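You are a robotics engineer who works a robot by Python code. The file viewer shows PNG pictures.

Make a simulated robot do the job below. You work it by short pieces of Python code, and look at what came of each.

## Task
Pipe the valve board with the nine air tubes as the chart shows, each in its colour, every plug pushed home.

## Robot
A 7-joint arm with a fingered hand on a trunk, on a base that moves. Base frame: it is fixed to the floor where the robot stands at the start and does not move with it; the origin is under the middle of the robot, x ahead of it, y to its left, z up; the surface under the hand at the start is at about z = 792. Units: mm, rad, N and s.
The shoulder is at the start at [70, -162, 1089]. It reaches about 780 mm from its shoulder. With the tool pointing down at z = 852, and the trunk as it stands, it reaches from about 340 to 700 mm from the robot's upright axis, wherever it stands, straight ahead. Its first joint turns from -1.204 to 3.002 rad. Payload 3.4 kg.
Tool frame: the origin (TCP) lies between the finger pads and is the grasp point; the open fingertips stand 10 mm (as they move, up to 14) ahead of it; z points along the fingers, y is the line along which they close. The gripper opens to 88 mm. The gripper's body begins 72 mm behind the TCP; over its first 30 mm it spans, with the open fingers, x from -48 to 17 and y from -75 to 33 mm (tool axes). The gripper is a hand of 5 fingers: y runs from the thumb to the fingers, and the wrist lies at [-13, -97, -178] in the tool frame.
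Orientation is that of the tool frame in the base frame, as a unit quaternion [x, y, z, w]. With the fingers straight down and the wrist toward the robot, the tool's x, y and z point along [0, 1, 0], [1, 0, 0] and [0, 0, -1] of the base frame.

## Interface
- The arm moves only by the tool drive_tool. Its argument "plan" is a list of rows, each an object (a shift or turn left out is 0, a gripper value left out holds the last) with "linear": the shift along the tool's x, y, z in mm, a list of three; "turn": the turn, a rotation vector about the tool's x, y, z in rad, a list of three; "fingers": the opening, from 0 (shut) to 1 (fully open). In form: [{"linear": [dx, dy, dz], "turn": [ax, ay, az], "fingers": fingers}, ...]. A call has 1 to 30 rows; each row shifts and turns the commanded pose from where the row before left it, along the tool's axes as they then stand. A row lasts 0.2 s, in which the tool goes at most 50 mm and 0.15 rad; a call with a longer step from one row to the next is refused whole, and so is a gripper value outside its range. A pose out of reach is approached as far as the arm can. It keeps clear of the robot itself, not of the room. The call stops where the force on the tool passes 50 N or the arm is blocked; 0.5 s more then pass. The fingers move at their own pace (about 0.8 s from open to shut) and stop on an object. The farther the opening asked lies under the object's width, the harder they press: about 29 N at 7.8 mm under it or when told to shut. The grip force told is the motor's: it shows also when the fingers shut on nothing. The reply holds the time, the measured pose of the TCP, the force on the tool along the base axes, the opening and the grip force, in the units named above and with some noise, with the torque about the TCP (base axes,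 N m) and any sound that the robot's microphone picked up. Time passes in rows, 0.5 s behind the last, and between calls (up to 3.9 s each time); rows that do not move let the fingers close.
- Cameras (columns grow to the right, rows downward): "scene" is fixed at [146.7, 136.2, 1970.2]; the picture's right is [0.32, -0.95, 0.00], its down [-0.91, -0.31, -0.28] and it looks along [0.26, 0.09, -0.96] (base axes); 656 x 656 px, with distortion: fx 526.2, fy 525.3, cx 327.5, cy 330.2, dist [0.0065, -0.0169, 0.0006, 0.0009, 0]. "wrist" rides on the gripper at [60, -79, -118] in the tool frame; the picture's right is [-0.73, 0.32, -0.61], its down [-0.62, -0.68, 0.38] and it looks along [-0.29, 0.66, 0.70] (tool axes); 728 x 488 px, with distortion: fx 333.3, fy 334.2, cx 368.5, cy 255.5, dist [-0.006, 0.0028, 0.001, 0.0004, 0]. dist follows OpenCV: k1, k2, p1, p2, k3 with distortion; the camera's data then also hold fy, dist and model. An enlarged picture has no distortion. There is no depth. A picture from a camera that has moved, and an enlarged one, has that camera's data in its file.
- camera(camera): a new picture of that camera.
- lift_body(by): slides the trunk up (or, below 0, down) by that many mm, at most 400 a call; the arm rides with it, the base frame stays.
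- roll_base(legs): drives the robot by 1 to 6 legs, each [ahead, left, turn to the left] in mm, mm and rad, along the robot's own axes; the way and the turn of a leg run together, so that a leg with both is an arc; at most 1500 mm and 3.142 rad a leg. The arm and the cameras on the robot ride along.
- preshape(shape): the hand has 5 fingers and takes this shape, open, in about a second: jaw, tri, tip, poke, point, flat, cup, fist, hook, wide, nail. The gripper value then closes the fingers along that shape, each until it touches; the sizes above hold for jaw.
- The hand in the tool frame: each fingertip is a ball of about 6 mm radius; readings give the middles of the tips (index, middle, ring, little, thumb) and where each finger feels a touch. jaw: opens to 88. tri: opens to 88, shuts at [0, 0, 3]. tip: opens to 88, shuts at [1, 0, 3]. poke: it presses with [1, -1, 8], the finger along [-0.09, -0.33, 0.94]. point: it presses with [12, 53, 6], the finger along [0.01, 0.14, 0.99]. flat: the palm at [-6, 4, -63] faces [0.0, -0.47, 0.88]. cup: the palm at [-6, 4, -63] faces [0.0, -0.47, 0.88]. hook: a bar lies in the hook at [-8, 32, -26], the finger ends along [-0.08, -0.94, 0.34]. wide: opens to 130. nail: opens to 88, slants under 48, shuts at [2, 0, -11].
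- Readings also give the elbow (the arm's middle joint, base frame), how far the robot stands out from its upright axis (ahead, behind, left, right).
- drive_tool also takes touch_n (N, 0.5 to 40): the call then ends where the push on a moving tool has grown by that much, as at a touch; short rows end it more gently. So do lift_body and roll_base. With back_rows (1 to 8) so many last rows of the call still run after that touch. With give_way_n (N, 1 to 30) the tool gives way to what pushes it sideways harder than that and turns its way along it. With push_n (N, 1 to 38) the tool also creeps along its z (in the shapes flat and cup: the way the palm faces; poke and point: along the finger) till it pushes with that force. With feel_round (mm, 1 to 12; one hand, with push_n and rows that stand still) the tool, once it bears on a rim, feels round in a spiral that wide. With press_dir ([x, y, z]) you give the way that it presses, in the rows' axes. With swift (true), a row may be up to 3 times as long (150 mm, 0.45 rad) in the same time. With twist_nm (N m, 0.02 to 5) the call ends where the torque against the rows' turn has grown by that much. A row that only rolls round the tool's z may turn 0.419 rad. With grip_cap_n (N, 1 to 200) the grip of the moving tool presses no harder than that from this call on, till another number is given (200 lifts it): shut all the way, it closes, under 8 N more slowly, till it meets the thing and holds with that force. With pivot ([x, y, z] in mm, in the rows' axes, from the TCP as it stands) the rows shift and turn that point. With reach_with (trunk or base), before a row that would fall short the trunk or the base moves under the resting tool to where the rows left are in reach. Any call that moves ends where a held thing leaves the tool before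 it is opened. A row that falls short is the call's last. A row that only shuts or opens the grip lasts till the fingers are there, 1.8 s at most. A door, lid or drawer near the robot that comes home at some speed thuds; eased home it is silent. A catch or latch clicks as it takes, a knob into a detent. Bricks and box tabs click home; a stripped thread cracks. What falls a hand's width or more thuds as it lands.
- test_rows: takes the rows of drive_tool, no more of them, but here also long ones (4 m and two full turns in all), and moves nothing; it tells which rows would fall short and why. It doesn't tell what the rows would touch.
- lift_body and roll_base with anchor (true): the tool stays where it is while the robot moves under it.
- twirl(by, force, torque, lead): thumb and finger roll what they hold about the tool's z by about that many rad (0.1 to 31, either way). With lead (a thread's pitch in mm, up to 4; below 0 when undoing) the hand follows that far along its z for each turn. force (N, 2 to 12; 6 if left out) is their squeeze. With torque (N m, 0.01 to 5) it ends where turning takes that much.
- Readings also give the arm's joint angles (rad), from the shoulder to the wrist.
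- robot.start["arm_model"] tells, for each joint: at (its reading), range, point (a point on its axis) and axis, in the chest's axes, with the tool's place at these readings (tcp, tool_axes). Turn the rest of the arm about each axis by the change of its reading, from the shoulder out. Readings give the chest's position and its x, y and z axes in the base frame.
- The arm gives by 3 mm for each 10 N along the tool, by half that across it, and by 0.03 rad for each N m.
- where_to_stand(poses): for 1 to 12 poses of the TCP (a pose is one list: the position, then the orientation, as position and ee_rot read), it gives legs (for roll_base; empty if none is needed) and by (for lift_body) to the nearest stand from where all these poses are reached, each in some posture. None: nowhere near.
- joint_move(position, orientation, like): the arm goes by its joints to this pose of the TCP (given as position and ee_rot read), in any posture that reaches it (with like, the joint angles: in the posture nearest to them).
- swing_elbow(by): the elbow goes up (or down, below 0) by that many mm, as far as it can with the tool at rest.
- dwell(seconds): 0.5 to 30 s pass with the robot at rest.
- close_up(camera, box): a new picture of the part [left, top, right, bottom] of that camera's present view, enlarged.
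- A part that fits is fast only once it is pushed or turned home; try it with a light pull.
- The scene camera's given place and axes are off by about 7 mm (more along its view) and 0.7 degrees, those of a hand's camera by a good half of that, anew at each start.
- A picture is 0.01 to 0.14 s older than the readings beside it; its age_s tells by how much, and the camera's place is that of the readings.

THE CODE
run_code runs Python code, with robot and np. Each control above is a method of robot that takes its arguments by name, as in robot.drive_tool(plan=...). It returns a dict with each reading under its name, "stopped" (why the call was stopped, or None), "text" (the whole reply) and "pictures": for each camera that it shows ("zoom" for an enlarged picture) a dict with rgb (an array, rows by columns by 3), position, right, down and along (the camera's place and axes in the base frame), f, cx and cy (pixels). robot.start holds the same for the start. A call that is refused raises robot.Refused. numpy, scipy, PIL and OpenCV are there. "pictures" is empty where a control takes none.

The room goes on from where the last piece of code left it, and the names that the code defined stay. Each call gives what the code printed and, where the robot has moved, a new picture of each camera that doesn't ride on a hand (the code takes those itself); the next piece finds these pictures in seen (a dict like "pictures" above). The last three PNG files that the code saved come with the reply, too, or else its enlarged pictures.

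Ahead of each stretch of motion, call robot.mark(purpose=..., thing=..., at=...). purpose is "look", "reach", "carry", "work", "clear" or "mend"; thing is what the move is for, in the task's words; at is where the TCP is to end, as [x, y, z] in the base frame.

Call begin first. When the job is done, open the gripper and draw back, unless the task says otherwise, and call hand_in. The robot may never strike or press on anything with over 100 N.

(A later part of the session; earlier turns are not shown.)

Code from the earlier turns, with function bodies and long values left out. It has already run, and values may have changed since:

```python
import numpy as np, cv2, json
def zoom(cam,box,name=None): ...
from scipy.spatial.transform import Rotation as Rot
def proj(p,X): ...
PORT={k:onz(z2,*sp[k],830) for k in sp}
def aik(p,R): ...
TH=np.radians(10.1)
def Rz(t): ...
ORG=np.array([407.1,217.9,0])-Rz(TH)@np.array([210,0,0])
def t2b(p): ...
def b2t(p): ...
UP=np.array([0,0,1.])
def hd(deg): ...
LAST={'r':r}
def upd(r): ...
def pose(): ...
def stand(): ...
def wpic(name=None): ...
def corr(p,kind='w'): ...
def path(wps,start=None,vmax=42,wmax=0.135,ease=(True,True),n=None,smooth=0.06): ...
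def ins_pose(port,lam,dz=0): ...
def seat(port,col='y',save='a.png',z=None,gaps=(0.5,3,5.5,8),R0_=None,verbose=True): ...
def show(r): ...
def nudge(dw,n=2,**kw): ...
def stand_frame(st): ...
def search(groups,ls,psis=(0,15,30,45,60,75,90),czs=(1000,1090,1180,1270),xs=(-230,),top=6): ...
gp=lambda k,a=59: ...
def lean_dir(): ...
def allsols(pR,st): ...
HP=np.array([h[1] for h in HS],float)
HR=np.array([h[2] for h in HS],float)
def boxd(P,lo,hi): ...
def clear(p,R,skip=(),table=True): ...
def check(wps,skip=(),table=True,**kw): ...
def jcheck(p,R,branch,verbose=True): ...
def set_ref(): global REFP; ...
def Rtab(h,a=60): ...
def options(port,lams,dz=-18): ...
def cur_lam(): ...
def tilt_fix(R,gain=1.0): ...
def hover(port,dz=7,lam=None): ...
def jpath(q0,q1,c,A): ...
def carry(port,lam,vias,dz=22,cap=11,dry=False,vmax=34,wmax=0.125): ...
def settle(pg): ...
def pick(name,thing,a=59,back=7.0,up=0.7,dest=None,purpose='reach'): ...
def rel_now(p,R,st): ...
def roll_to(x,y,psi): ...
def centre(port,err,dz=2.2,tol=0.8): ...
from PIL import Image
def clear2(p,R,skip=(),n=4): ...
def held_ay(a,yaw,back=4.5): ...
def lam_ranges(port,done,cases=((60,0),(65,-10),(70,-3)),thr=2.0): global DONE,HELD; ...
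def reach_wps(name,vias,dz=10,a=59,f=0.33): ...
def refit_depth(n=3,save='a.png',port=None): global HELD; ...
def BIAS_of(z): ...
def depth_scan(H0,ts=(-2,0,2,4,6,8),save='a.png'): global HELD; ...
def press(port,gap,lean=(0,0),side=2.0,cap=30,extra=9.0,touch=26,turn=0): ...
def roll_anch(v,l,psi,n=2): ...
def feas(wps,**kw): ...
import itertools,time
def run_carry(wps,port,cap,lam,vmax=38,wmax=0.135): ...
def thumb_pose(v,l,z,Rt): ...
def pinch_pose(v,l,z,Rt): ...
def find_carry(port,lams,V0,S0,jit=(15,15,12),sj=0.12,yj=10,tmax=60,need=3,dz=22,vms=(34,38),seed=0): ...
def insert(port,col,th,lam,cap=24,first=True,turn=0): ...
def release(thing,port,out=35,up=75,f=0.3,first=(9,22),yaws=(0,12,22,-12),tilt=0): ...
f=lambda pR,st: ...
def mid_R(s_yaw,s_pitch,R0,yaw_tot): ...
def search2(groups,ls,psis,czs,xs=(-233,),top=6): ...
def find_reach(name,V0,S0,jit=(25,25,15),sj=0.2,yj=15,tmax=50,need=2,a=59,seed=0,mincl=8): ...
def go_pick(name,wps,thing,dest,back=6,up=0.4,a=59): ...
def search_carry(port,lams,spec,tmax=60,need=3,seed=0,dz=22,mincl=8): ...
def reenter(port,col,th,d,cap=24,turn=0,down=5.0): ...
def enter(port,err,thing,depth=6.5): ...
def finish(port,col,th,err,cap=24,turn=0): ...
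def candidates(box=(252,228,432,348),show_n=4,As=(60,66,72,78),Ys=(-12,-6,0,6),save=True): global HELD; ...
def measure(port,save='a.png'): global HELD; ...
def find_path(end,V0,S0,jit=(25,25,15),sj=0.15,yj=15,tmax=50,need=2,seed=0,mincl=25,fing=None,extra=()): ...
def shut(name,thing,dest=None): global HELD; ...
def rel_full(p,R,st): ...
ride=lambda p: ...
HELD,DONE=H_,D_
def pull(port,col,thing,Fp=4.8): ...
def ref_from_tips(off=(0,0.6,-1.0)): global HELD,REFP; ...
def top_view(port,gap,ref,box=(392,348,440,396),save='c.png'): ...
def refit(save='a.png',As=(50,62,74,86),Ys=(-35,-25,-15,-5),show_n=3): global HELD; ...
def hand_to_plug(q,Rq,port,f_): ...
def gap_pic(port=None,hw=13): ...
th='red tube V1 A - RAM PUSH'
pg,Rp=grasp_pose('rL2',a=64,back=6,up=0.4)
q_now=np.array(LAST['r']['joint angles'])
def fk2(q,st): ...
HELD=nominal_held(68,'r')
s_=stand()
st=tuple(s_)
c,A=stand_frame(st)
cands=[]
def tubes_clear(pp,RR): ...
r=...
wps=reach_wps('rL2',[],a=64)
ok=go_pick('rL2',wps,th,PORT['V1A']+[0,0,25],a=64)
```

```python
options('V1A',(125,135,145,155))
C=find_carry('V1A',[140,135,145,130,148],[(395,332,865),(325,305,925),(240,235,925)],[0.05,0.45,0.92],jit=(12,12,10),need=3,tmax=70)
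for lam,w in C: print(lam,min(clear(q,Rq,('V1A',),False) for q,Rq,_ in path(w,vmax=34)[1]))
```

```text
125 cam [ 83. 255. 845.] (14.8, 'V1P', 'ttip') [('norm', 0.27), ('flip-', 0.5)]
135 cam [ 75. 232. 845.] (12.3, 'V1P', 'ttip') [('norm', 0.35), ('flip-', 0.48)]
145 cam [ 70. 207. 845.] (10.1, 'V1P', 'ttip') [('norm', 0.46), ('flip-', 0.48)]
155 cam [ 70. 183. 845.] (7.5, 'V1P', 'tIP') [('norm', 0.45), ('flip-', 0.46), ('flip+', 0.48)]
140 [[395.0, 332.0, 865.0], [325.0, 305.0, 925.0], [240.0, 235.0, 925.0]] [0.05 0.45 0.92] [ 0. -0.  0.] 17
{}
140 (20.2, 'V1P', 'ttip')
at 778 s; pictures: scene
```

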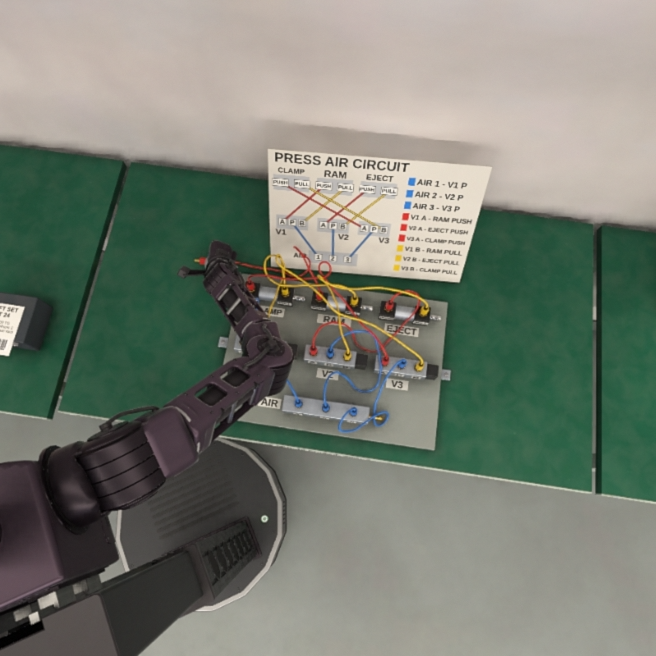

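```python
lam,wps=C[0]
robot.mark(purpose='carry',thing=th,at=wps[-1][0].tolist())
ok=run_carry(wps,'V1A',20,lam,vmax=34);print(ok)
z=zoom('scene',[190,220,370,400]);Image.fromarray(z['rgb']).resize((1000,1000),Image.LANCZOS).save('c.png')
```

```text
(20.2, 'V1P', 'ttip') True 17
[385.8, 402.5, 893.9] [0.0, -0.3, 0.1] 8.9 6.5 None [2.7, 7.0, -9.3] [3.4, -14.9, -11.4] {'touch': [[3.5, 4.4, -11.1], None, None, None, [3.3, -9.8, -9.5]]}
[-0.672, 0.771, -0.232, 2.201, -0.935, -1.138, 0.525] elbow [ -66.63   -8.22 1068.  ]
held c [10.52 -3.69 -9.67] a 68.6 yaw -2.3 hexx [-0.13 -0.97  0.22] tip [35.63 -4.8   0.17] +- [0.01 0.06 0.1 ] (76, 0.01, -0.13) [73, 73, 73, 73, 73] | world axis [-0.05  0.1  -0.99] tip-port [-0.24 -0.7  22.28]
pinch on axis [  2.91  -3.36 -12.65] behind centre 8.2
132 cam [ 76. 234. 838.] (13.0, 'V1P', 'ttip') [('norm', 0.27), ('flip-', 0.52)]
140 cam [ 71. 215. 838.] (11.1, 'V1P', 'ttip') [('norm', 0.37), ('flip-', 0.51)]
148 cam [ 70. 195. 838.] (9.4, 'V1P', 'ttip') [('norm', 0.45), ('flip-', 0.5)]
True
at 783 s; pictures: scene, a.png, b.png, c.png
```

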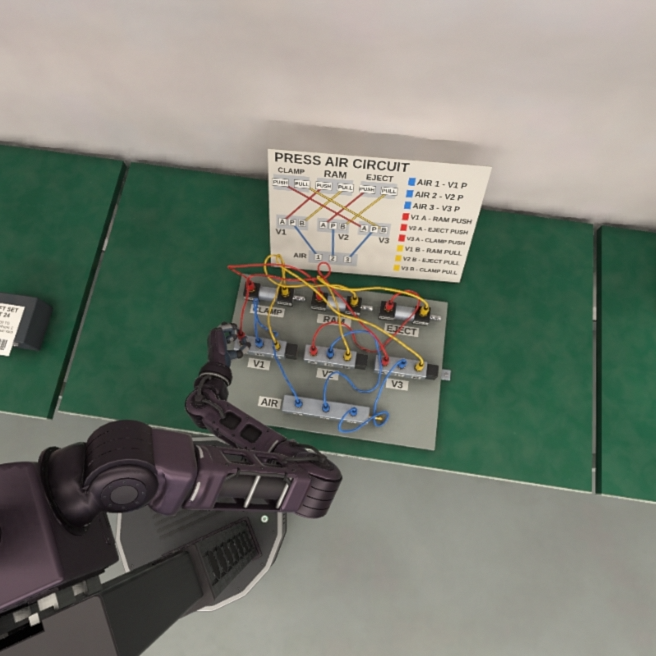

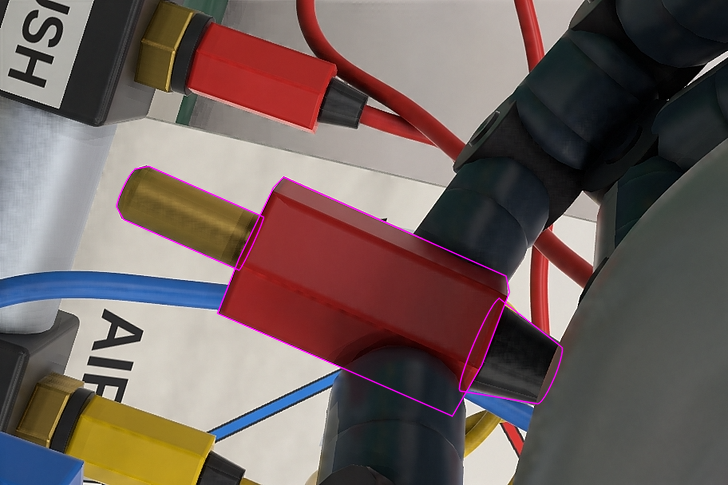

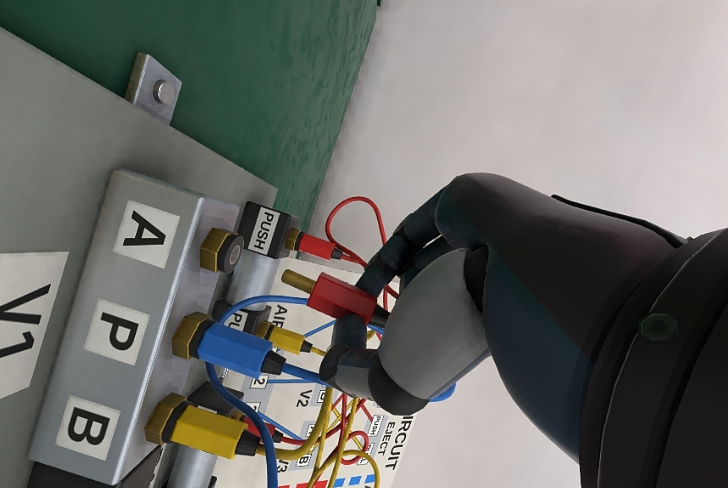

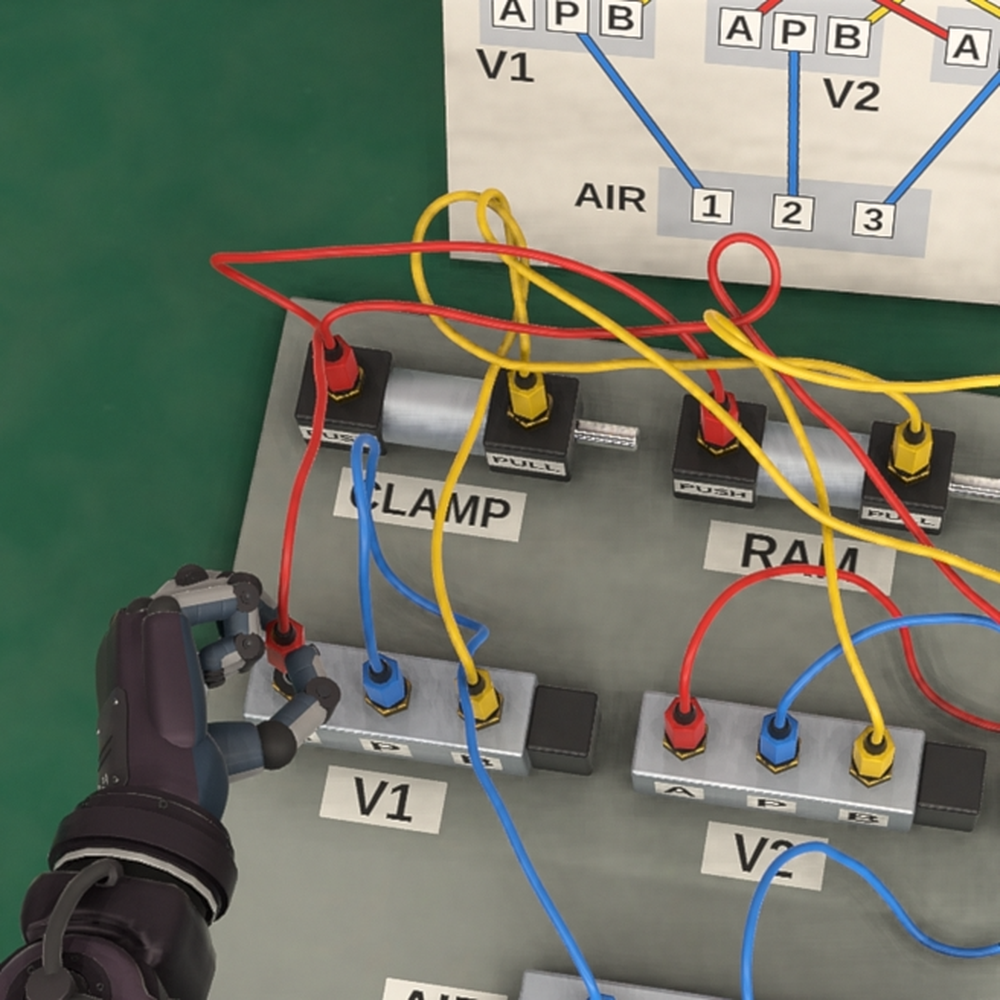

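```python
SKEW=[]
err=hover('V1A',7,140)
err=centre('V1A',err);show(LAST['r'])
```

```text
a 69.8 yaw -2.7 (fingers 1.8) 70 (81, 0.02, -0.12) spread 0.4 axis [-0.02  0.01 -1.  ] ring [-0.    0.31 -0.99] 6.8 tip error [ 2.75 -1.48  5.11]
a 70.4 yaw -14.5 (fingers -3.7) 76 (88, 0.02, -0.12) spread 0.7 axis [-0.13 -0.17 -0.98] ring [-0.01  0.11 -0.1 ] 5.5 tip error [-4.44 -5.53  2.65]
a 70.0 yaw -12.2 (fingers -5.1) 75 (90, 0.02, -0.1) spread 0.5 axis [-0.1  -0.13 -0.99] ring [-0.01  0.1  -0.16] 5.7 tip error [ 0.31 -0.77  1.69]
a 70.4 yaw -6.5 (fingers -8.0) 72 (86, 0.02, -0.14) spread 0.4 axis [-0.05 -0.05 -1.  ] ring [ 0.26 -0.88 -1.78] 4.1 tip error [-0.95  5.2   1.32]
a 71.5 yaw -5.8 (fingers -6.3) 73 (85, 0.02, -0.15) spread 0.6 axis [-0.07 -0.03 -1.  ] ring [-0.06  0.2   0.35] 4.6 tip error [-0.98 -0.05  1.04]
[389.5, 407.0, 873.8] [0.7, 0.3, -0.6] 8.9 7.0 None [4.8, 6.8, -10.2] [3.3, -13.4, -11.5] {'touch': [[5.2, 3.9, -10.9], None, None, None, [4.5, -10.4, -10.1]]}
at 788 s; pictures: scene, a.png
```

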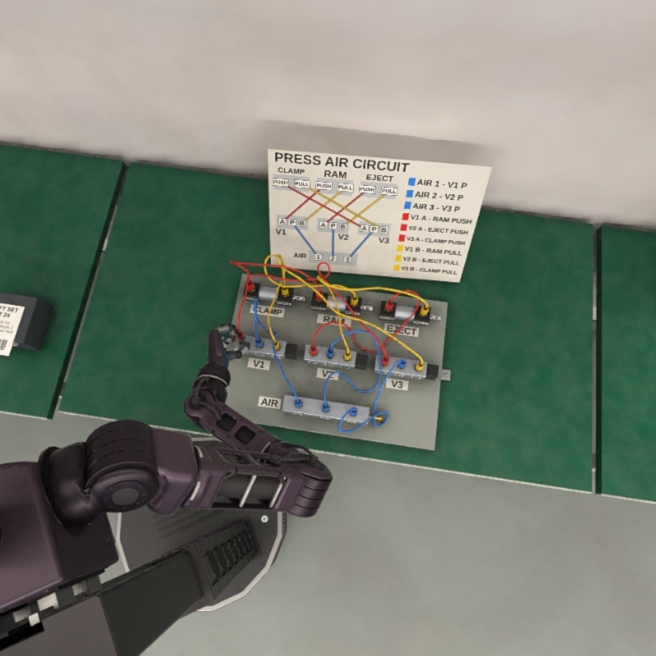

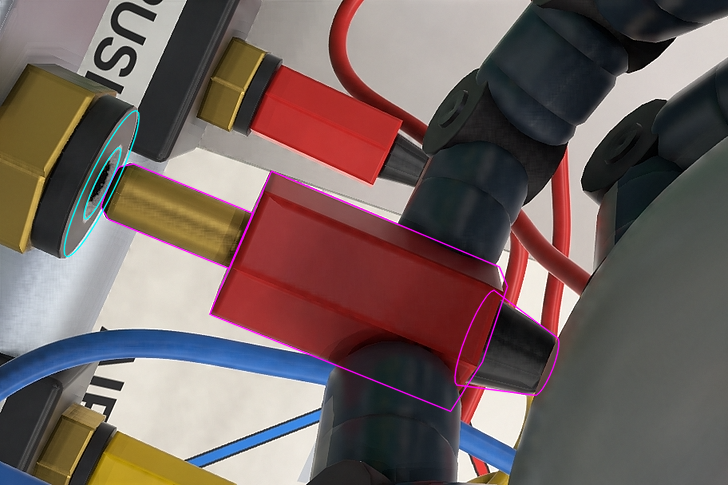

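```python
dep=enter('V1A',err*[1.6,1,1],th)
g,c,R=seat('V1A','r',save='b.png',gaps=(5,7,9,12,14))
if dep>2.8 and 4.5<g<11.5 and np.degrees(np.linalg.norm(R[:2,2]))<8.5:
    r=press('V1A',g,0.85*np.degrees(-R[:2,2]),side=1.5,cap=21,extra=10)
    g,c,R=seat('V1A','r',save='c.png',gaps=(0,2))
else: print('NOT IN')
Image.fromarray(gap_pic('V1A')).resize((840,970),Image.LANCZOS).save('a.png')
```

```text
[389.7, 407.4, 866.9] [-1.1, -2.1, -0.9] 14.8 7.1 stopped in row 5: the force on the tool changed by as much as was asked; the commanded pose now lies on the row's line, as far along as the tool got [3.5, 6.2, -10.6] [3.8, -13.3, -11.1] {'touch': [[3.1, 2.9, -10.5], None, None, None, [2.5, -11.1, -10.6]], 'stopped in row 5': "the force on the tool changed by as much as was asked; the commanded pose now lies on the row's line, as far along as the tool got"}
depth about 5.9 drift [0.2 0.4]
gap 10.2 lean of top (deg) [2.31 0.53] shift [0.1  0.67] (64, 0.02, -0.16) [(56, 10.2), (55, 10.1), (55, 10.2), (55, 10.0)]
[388.8, 406.4, 853.9] [-0.5, -1.7, 16.7] 20.7 7.1 None [3.5, 6.2, -10.6] [0.2, -13.9, -12.3] {'touch': [[3.3, 4.1, -10.0], None, None, None, [0.2, -10.0, -12.7]], 'heard': 'snap'}
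gap -0.8 lean of top (deg) [1.04 0.61] shift [-0.14  0.  ] (34, 0.04, 0.06) [(29, -0.8), (28, -0.8), (28, -0.9), (27, -1.0)]
at 791 s; pictures: scene, b.png, c.png, a.png
```

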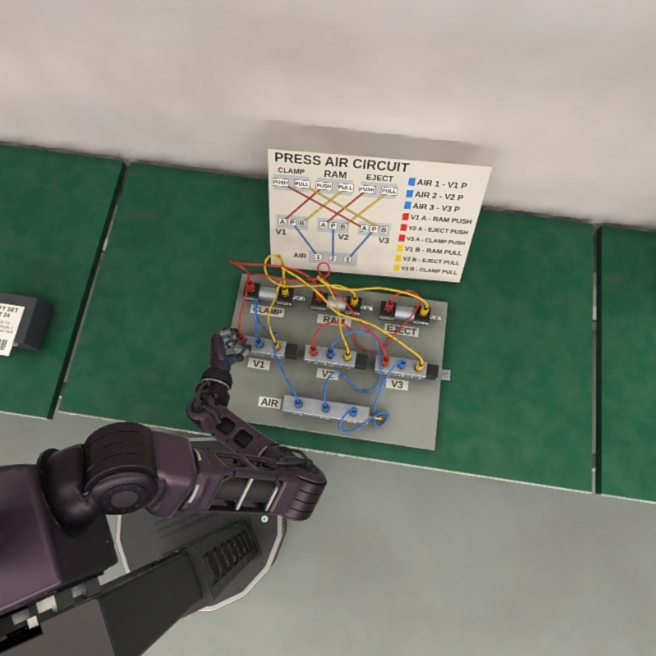

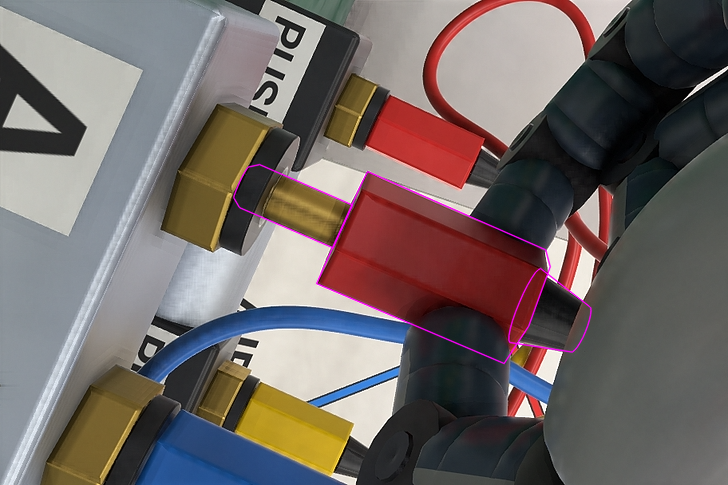

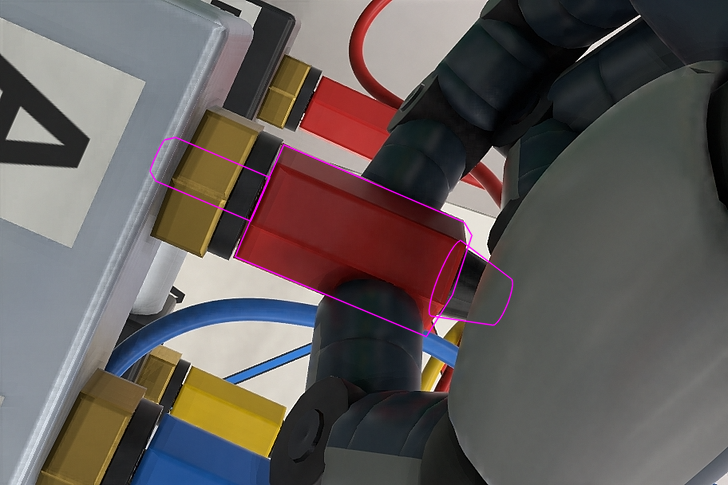

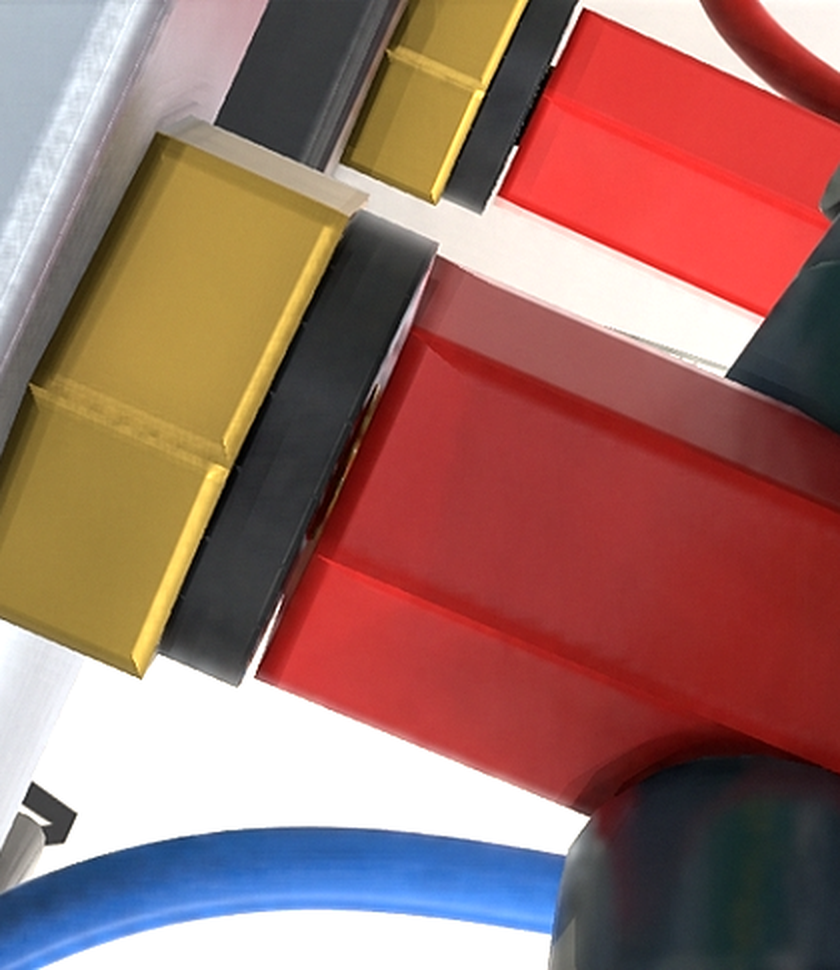

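```python
def gap_sheet(keys,save='a.png',hwmm=12):
    w=corr(wpic());print('cam',b2t(w['position']));ims=[]
    for k in keys:
        d=(PORT[k]-w['position'])@w['along']
        if d<40:continue
        uv=proj(w,PORT[k]+[0,0,2])[0];hw=max(hwmm*333/d,10)
        if not(hw*1.5<uv[0]<728-hw*1.5 and hw<uv[1]<488-hw): print(k,'out of view');continue
        z=zoom('wrist',[int(uv[0]-hw*1.49),int(uv[1]-hw),int(uv[0]+hw*1.49),int(uv[1]+hw)])
        im=np.clip(z['rgb']*1.4,0,255).astype(np.uint8);hh=im.shape[0];x0=(im.shape[1]-hh)//2;im=cv2.resize(im[:,x0:x0+hh].copy(),(420,420),interpolation=cv2.INTER_AREA)
        cv2.putText(im,'%s %.0fpx/mm'%(k,420/(2*hw)*333/d),(5,25),0,0.7,(255,0,255),2);ims.append(im)
    while len(ims)%3:ims.append(np.zeros((420,420,3),np.uint8))
    Image.fromarray(np.vstack([np.hstack(ims[i:i+3]) for i in range(0,len(ims),3)])).save(save);return w
w=gap_sheet(['V1A','V1P','V1B','CLAMP_PUSH','CLAMP_PULL','RAM_PUSH','RAM_PULL','V2A','V2P','V2B','EJECT_PUSH','EJECT_PULL'])
Image.fromarray(w['rgb']).save('b.png')
```

```text
cam [ 73.48 214.78 838.82]
V1B out of view
RAM_PULL out of view
V2A out of view
V2P out of view
V2B out of view
EJECT_PUSH out of view
EJECT_PULL out of view
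at 791 s; pictures: a.png, b.png
```

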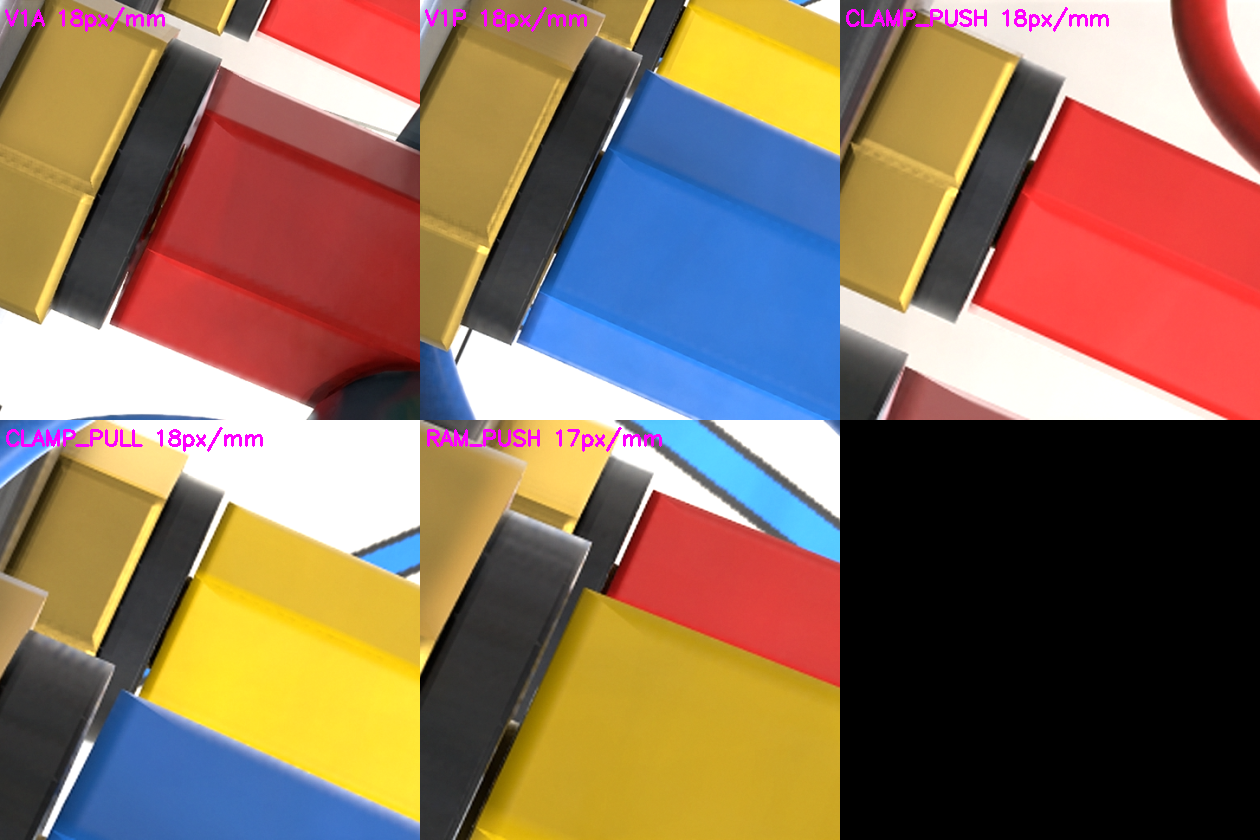

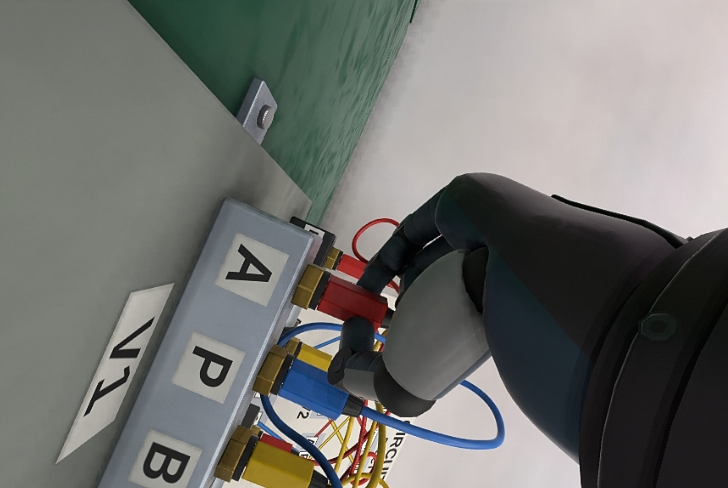

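```python
F=np.array(r['force']);robot.mark(purpose='work',thing=th,at=(pose()[0]+[0,0,4]).tolist())
r=nudge([0.15*F[0],0.15*F[1],F[2]*0.42],4,grip_cap_n=14)
ims=[gap_pic('V1A')[:,60:320]]
for i in range(4):
    if r['force'][2]<-4.4:break
    r=nudge([0.25*r['force'][0],0.25*r['force'][1],min(1.3,(r['force'][2]+5.6)*0.40)],2);ims.append(gap_pic('V1A')[:,60:320]);print('   torque',r['torque'])
Image.fromarray(np.hstack(ims)).save('a.png')
```

```text
[388.9, 405.9, 855.3] [-2.2, -0.8, 4.0] 14.4 6.9 None [3.7, 6.0, -11.2] [1.2, -14.1, -12.1] {'touch': [[4.2, 4.0, -11.7], None, None, None, [1.8, -10.9, -11.9]]}
[387.5, 405.8, 854.8] [-0.9, -0.5, 1.2] 12.2 6.7 None [4.6, 5.3, -10.8] [2.3, -14.0, -12.4] {'touch': [[4.5, 4.4, -10.6], None, None, None, [2.2, -10.1, -10.7]]}
   torque [0.01, 0.0, 0.0]
[387.7, 407.3, 856.3] [-1.9, -0.3, -0.5] 6.5 6.6 None [2.9, 8.0, -11.1] [1.7, -13.2, -11.0] {'touch': [[3.3, 2.7, -10.6], None, None, None, [1.3, -9.4, -11.6]]}
   torque [-0.03, 0.03, -0.03]
[387.4, 405.5, 856.6] [-0.7, 0.2, -1.2] 12.7 7.4 None [3.6, 7.1, -11.3] [1.7, -13.2, -11.0] {'touch': [[3.8, 4.3, -11.1], None, None, None, [1.9, -10.4, -10.9]]}
   torque [0.03, -0.02, 0.01]
[386.8, 406.8, 857.9] [-1.0, 0.3, -5.3] 14.4 6.6 None [3.6, 7.1, -11.3] [3.5, -13.1, -11.3] {'touch': [[4.2, 3.7, -10.7], None, None, None, [2.6, -9.5, -11.1]]}
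   torque [-0.03, -0.07, 0.0]
at 795 s; pictures: scene, a.png
```

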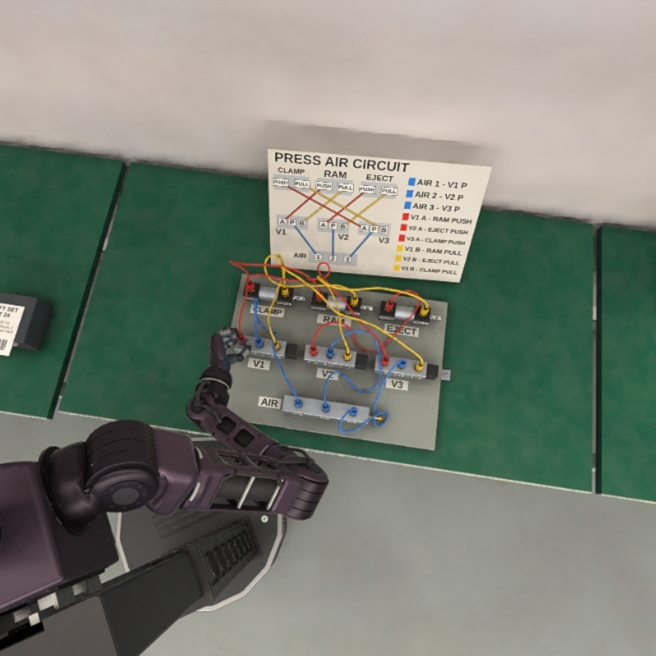

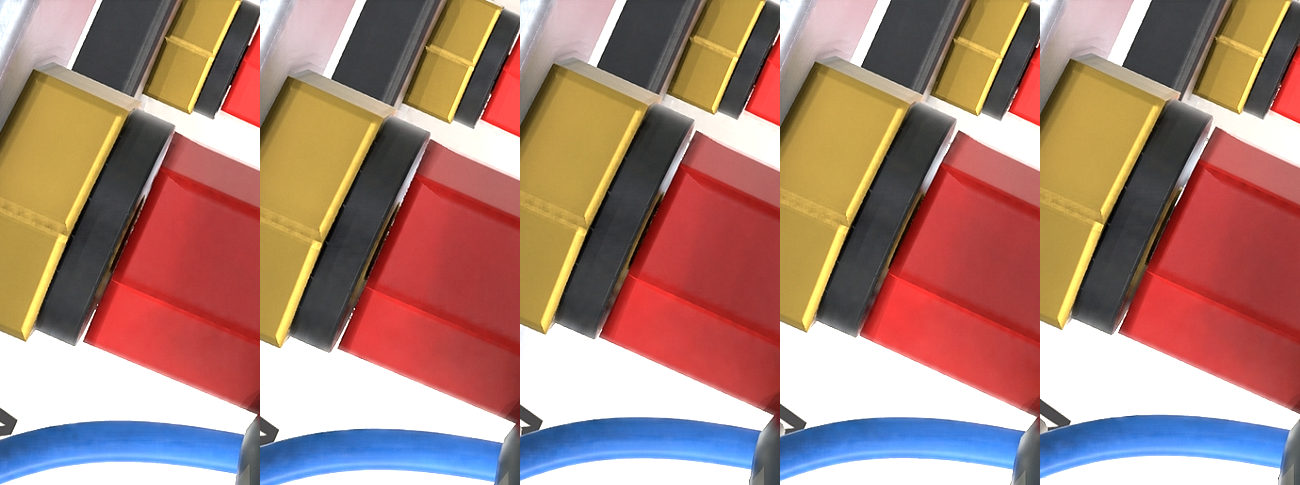

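```python
r=upd(robot.dwell(seconds=1.0));show(r);print(r['torque'])
ims=[gap_pic('V1A')]
Fm=np.array(r['mean force'])
if np.linalg.norm(Fm[:2])>0.4:
    r=nudge([0.6*Fm[0],0.6*Fm[1],0.0],1);r=upd(robot.dwell(seconds=1.0));show(r);print(r['torque']);ims.append(gap_pic('V1A'))
Image.fromarray(np.hstack(ims)).resize((630*len(ims),727),Image.LANCZOS).save('a.png')
```

```text
[386.8, 406.7, 857.8] [-2.7, 0.4, -6.1] 13.9 6.7 None [2.9, 6.6, -11.8] [3.5, -13.1, -11.3] {'mean force': [-1.9, 0.44, -6.29], 'touch': [[2.9, 3.6, -11.1], None, None, None, [3.8, -9.8, -10.6]]}
[-0.04, -0.06, 0.01]
[386.4, 406.4, 858.1] [-0.7, 0.9, -8.0] 13.9 6.3 None [2.9, 6.6, -11.8] [2.9, -14.1, -10.9] {'touch': [[3.6, 3.1, -10.8], None, None, None, [2.8, -10.4, -10.7]]}
[386.3, 406.5, 858.1] [-0.8, 1.6, -7.7] 14.1 6.2 None [2.9, 6.6, -11.8] [2.9, -14.1, -10.9] {'mean force': [-0.64, 0.63, -8.06], 'touch': [[3.4, 4.2, -11.0], None, None, None, [3.1, -10.4, -10.8]]}
[-0.04, -0.08, 0.01]
at 798 s; pictures: scene, a.png
```

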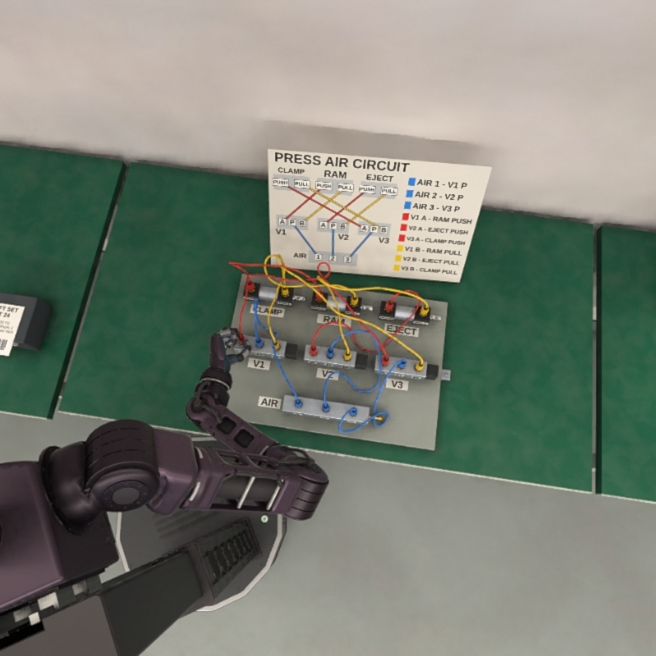

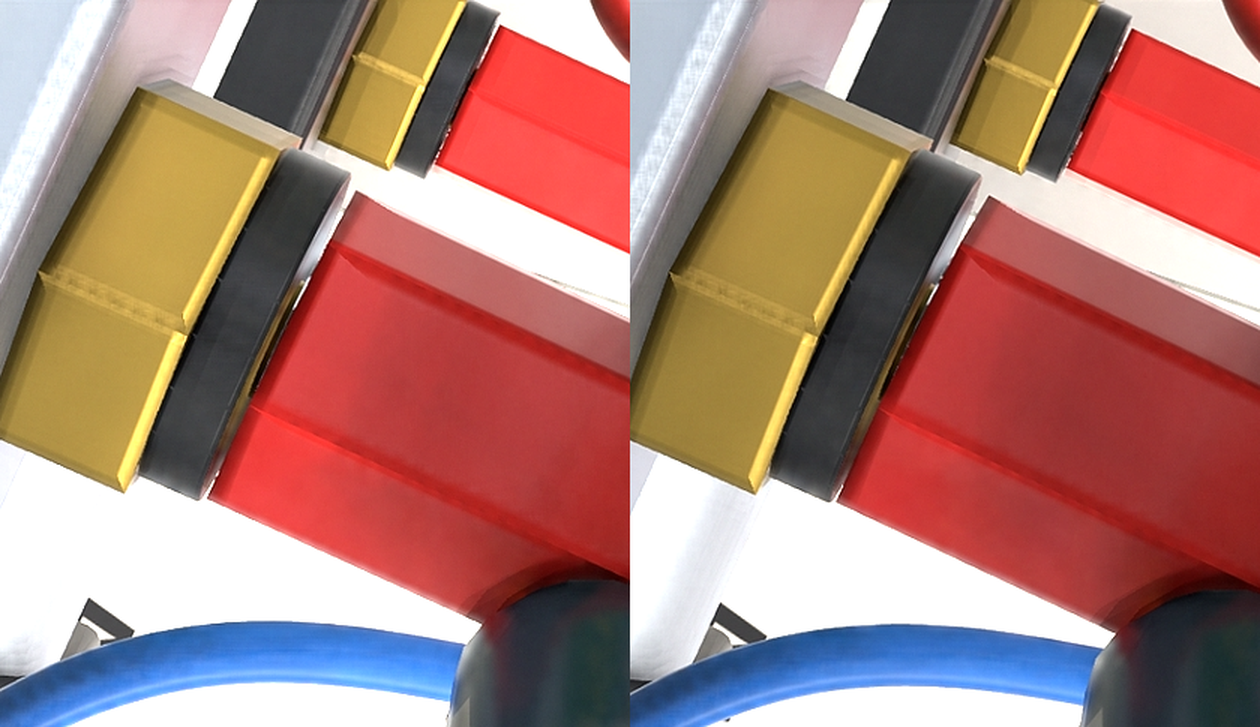

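```python
r=nudge([0,0,-2.6],2)
ims=[gap_pic('V1A')]
DONE['V1A']='r'
r=release(th,'V1A',first=(14,16),out=50,up=70,yaws=(0,10,-10))
ims.append(gap_pic('V1A',15));Image.fromarray(np.hstack(ims)).save('a.png')
Image.fromarray(wpic()['rgb']).save('b.png');print(b2t(pose()[0]))
import linecache
keys=[k for k in linecache.cache if 'AIR3' in ''.join(linecache.cache[k][2] if len(linecache.cache[k])>2 else [])]
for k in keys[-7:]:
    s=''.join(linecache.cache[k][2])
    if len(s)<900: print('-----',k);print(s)
```

```text
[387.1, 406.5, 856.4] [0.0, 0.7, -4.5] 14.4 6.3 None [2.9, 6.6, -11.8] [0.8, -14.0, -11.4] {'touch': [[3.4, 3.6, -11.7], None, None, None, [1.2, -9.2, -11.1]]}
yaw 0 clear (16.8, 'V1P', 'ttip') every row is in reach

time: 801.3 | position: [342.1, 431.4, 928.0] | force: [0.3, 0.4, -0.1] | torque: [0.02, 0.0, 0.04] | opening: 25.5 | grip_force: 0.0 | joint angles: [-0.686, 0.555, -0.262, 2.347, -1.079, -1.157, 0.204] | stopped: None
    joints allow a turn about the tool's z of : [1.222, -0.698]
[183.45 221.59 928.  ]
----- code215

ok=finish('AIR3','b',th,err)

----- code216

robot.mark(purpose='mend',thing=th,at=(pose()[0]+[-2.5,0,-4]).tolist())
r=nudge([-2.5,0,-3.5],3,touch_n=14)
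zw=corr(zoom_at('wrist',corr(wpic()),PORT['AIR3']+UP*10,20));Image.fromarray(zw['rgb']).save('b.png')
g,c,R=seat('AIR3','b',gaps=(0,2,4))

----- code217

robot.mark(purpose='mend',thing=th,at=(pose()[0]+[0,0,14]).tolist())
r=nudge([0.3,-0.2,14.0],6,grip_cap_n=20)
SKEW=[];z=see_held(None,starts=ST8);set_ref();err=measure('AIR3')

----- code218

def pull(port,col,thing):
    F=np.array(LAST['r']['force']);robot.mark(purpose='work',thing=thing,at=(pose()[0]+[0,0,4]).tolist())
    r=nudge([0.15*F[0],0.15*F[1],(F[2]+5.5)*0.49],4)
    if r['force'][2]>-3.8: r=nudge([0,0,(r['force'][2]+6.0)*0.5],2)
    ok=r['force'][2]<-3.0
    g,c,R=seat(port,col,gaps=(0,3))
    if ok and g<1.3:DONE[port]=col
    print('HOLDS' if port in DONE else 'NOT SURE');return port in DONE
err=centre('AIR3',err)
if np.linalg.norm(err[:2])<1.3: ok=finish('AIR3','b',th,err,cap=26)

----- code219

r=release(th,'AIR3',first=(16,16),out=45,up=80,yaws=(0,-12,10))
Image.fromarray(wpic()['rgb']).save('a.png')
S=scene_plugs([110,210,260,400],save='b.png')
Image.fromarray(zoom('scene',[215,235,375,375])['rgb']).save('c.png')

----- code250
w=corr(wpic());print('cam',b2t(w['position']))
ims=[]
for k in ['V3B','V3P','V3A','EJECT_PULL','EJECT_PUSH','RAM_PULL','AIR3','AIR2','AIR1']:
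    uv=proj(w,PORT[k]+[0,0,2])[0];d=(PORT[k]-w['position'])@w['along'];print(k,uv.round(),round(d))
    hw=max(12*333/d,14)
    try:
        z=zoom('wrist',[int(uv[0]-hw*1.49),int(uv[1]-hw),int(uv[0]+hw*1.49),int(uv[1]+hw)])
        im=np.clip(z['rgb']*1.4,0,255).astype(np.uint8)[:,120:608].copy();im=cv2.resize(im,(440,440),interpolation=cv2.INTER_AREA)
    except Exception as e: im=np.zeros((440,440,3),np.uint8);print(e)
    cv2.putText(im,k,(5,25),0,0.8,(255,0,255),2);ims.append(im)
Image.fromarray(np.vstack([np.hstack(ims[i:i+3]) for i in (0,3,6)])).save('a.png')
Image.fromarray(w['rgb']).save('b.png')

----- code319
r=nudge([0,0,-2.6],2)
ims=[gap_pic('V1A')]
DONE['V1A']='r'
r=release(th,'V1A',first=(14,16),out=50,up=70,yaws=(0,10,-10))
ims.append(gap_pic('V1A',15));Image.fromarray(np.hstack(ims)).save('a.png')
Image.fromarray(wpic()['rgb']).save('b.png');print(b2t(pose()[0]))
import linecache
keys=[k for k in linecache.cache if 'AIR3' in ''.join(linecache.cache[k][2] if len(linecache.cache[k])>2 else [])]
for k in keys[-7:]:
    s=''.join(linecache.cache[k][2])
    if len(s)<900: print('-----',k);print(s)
at 801 s; pictures: scene, a.png, b.png
```

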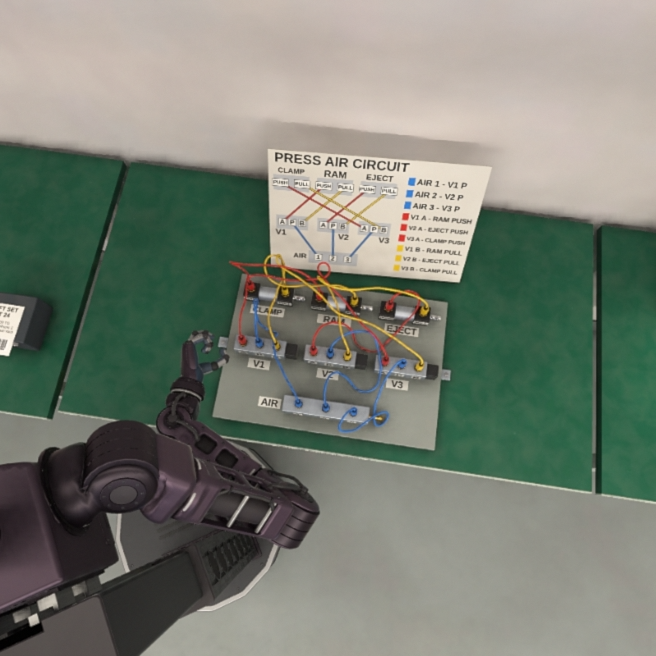

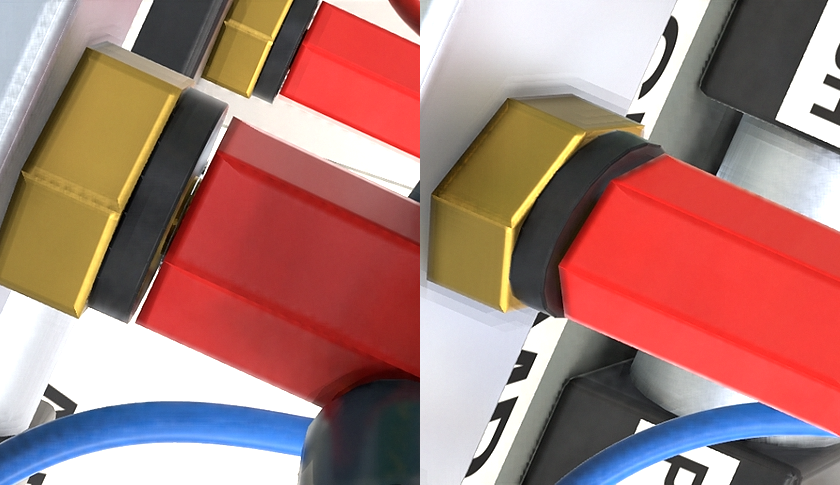

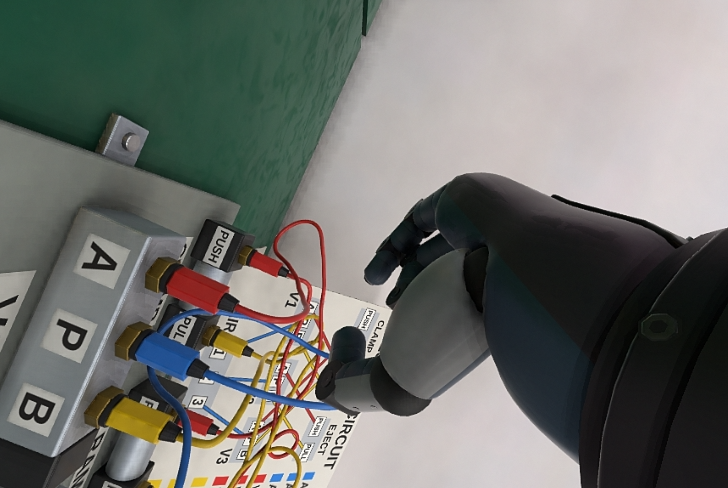

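```python
DONE_ALL=dict(DONE)
def reg_pose(port,lam,a,back,dz=-14):
    global HELD
    H=HELD;HELD=held_ay(a,0,back=back);HELD=(HELD[0]+[0,0.6,-0.6],HELD[1],'y');o=ins_pose(port,lam,dz);HELD=H;return o
gB=reg_pose('V3B',222,61,6.5);gP=reg_pose('V3P',259,58,8)
gB2=reg_pose('V3B',222,74,6.5,-17);gP2=reg_pose('V3P',259,66,8,-17)
for st in itertools.product((-233,),(-135,-200,-260),(20,33),(1262,1300)):
    print(st,[[(s[0],s[1]) for s in allsols(g_,st)] for g_ in (gB,gB2,gP,gP2)])
```

```text
(-233, -135, 20, 1262) [[('norm', 0.87), ('flip-', 0.36), ('flip+', 0.25)], [('norm', 0.69), ('flip-', 0.44), ('flip+', 0.21)], [('norm', 0.32), ('flip-', 0.0), ('flip+', 0.1)], [('norm', 0.21), ('flip-', 0.03), ('flip+', 0.14)]]
(-233, -135, 20, 1300) [[('norm', 0.8), ('flip-', 0.4), ('flip+', 0.13)], [('norm', 0.6), ('flip-', 0.43), ('flip+', 0.26)], [('norm', 0.26), ('flip-', 0.03), ('flip+', 0.16)], [('norm', 0.12), ('flip-', 0.09), ('flip+', 0.09)]]
(-233, -135, 33, 1262) [[('norm', 0.82), ('flip-', 0.46), ('flip+', 0.2)], [('norm', 0.63), ('flip-', 0.45), ('flip+', 0.22)], [('norm', 0.35), ('flip+', 0.12)], [('norm', 0.23), ('flip-', 0.07), ('flip+', 0.16)]]
(-233, -135, 33, 1300) [[('norm', 0.76), ('flip-', 0.52), ('flip+', 0.12)], [('norm', 0.55), ('flip-', 0.41), ('flip+', 0.29)], [('norm', 0.3), ('flip-', 0.03), ('flip+', 0.18)], [('norm', 0.16), ('flip-', 0.12), ('flip+', 0.12)]]
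(-233, -200, 20, 1262) [[('norm', 0.84), ('flip-', 0.43), ('flip+', 0.38)], [('norm', 0.87), ('flip-', 0.54), ('flip+', 0.17)], [('norm', 0.43), ('flip-', 0.04), ('flip+', 0.07)], [('norm', 0.33), ('flip-', 0.11), ('flip+', 0.14)]]
(-233, -200, 20, 1300) [[('norm', 0.97), ('flip-', 0.45), ('flip+', 0.23)], [('norm', 0.77), ('flip-', 0.57), ('flip+', 0.22)], [('norm', 0.36), ('flip-', 0.07), ('flip+', 0.12)], [('norm', 0.24), ('flip-', 0.11), ('flip+', 0.18)]]
(-233, -200, 33, 1262) [[('norm', 0.78), ('flip-', 0.59), ('flip+', 0.33)], [('norm', 0.83), ('flip-', 0.6), ('flip+', 0.18)], [('norm', 0.48), ('flip-', 0.02), ('flip+', 0.08)], [('norm', 0.37), ('flip-', 0.13), ('flip+', 0.18)]]
(-233, -200, 33, 1300) [[('norm', 0.93), ('flip-', 0.59), ('flip+', 0.19)], [('norm', 0.74), ('flip-', 0.53), ('flip+', 0.26)], [('norm', 0.42), ('flip-', 0.09), ('flip+', 0.11)], [('norm', 0.3), ('flip-', 0.15), ('flip+', 0.23)]]
(-233, -260, 20, 1262) [[('norm', 0.84), ('flip-', 0.58), ('flip+', 0.49)], [('norm', 0.94), ('flip-', 0.64), ('flip+', 0.18)], [('norm', 0.5), ('flip-', 0.09), ('flip+', 0.1)], [('norm', 0.41), ('flip-', 0.14), ('flip+', 0.12)]]
(-233, -260, 20, 1300) [[('norm', 1.0), ('flip-', 0.55), ('flip+', 0.32)], [('norm', 0.91), ('flip-', 0.63), ('flip+', 0.2)], [('norm', 0.43), ('flip-', 0.1), ('flip+', 0.06)], [('norm', 0.32), ('flip-', 0.13), ('flip+', 0.18)]]
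(-233, -260, 33, 1262) [[('norm', 0.75), ('flip-', 0.71), ('flip+', 0.45)], [('norm', 0.86), ('flip-', 0.73), ('flip+', 0.16)], [('norm', 0.56), ('flip-', 0.08), ('flip+', 0.11)], [('norm', 0.47), ('flip-', 0.16), ('flip+', 0.11)]]
(-233, -260, 33, 1300) [[('norm', 0.9), ('flip-', 0.69), ('flip+', 0.29)], [('norm', 0.89), ('flip-', 0.65), ('flip+', 0.26)], [('norm', 0.51), ('flip-', 0.12), ('flip+', 0.09)], [('norm', 0.4), ('flip-', 0.21), ('flip+', 0.18)]]
at 801 s; pictures: none, as the robot has not moved
```

```python
ST_F=(-234,-205,33,1262);s_=stand();st=tuple(s_);c,A=stand_frame(st);q_now=np.array(LAST['r']['joint angles'])
hB=hd(222+np.degrees(TH))
def tubes_clear(pp,RR):
    P=((pp+HP@RR.T)-ORG)@Rz(TH);return min((boxd(P,(200,-200,780),(460,250,960))-HR).min(),(boxd(P,(40,-170,780),(200,130,925))-HR).min())
pre=(gB[0]+hB*55+UP*165,gB[1]);pe,Re=rel_now(*pre,ST_F);print(b2t(pre[0]),b2t(pe))
Q,m,E=aik(A.T@(pe-c),A.T@Re);cands=[]
for q,mm in zip(Q,m):
    if mm<0.3 or q[5]<0:continue
    ps=[fk2(q_now+(q-q_now)*u,st) for u in np.linspace(0,1,13)];P=np.array([x[0] for x in ps]);L=np.linalg.norm(np.diff(P,axis=0),axis=1).sum()
    cands.append((round(L),round(mm,2),[round(tubes_clear(x[0],x[1])) for x in ps[::2]],min(clear(x[0],x[1])[0] for x in ps),q.round(2),b2t(ps[-1][2]).round(),b2t(P[6]).round()))
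cands.sort(key=lambda t:t[0])
for x in cands[:8]:print(x)
W=find_path((pe,Re),[(160,250,990)],[0.35],jit=(30,30,20),sj=0.3,yj=15,fing=0.3,need=2,tmax=20,extra=[rel_now(*gB,ST_F),rel_now(*gP2,ST_F)])
```

```text
[ 182.08 -229.61 1018.93] [ 186.49  302.85 1018.93]
[[186.0, 278.0, 971.0]] [0.57] [14.] 14
{': joint 4 at its end (': 32}
at 801 s; pictures: scene
```

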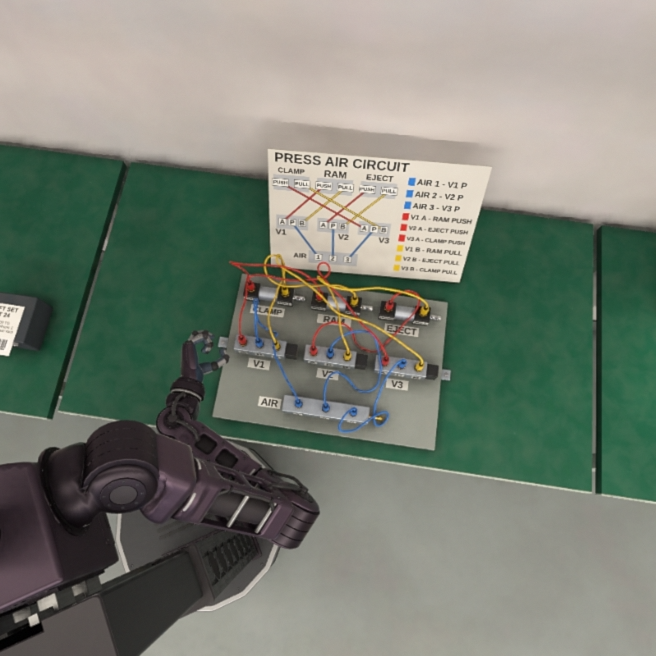

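```python
ST_F=(-234,-175,33,1262)
hard=reg_pose('V3P',266,68,8,-18);print([(s[0],s[1]) for s in allsols(hard,ST_F)],[(s[0],s[1]) for s in allsols(gP2,ST_F)])
pre=(t2b((185,-275,1015)),gB[1]);pe,Re=rel_now(*pre,ST_F);print(b2t(pe),f((pe,Re),stand()))
app=(gB[0]+hB*40+UP*30,gB[1])
W=find_path((pe,Re),[(170,240,985)],[0.4],jit=(25,25,15),sj=0.3,yj=15,fing=0.3,need=3,tmax=50,extra=[rel_now(*app,ST_F),rel_now(*gB,ST_F),rel_now(*hard,ST_F)])
for w in W: print([round(tubes_clear(q,Rq)) for q,Rq,_ in path(w)[1]])
```

```text
[('norm', 0.17), ('flip-', 0.07), ('flip+', 0.11)] [('norm', 0.32), ('flip-', 0.08), ('flip+', 0.18)]
[ 189.41  227.46 1015.  ] [('norm', 0.36, [-0.4, 2.1, -1.0, 2.2, 1.0, 1.0, -1.3]), ('flip-', 0.36, [-0.4, 2.1, -1.0, 2.2, -2.2, -1.0, 1.9]), ('flip+', 0.26, [2.0, 2.3, -2.3, 2.2, 2.3, -0.8, -2.7])]
[[175.0, 241.0, 987.0]] [0.41] [3.] 13
[[146.0, 221.0, 990.0]] [0.49] [3.] 13
[[179.0, 234.0, 974.0]] [0.53] [1.] 13
{': joint 4 at its end (': 4}
[3, 8, 15, 22, 32, 39, 40, 41, 43, 46, 48, 51, 52]
[5, 13, 23, 34, 42, 41, 45, 51, 51, 49, 50, 51, 52]
[3, 7, 12, 17, 21, 26, 27, 30, 34, 40, 45, 50, 52]
at 801 s; pictures: scene
```

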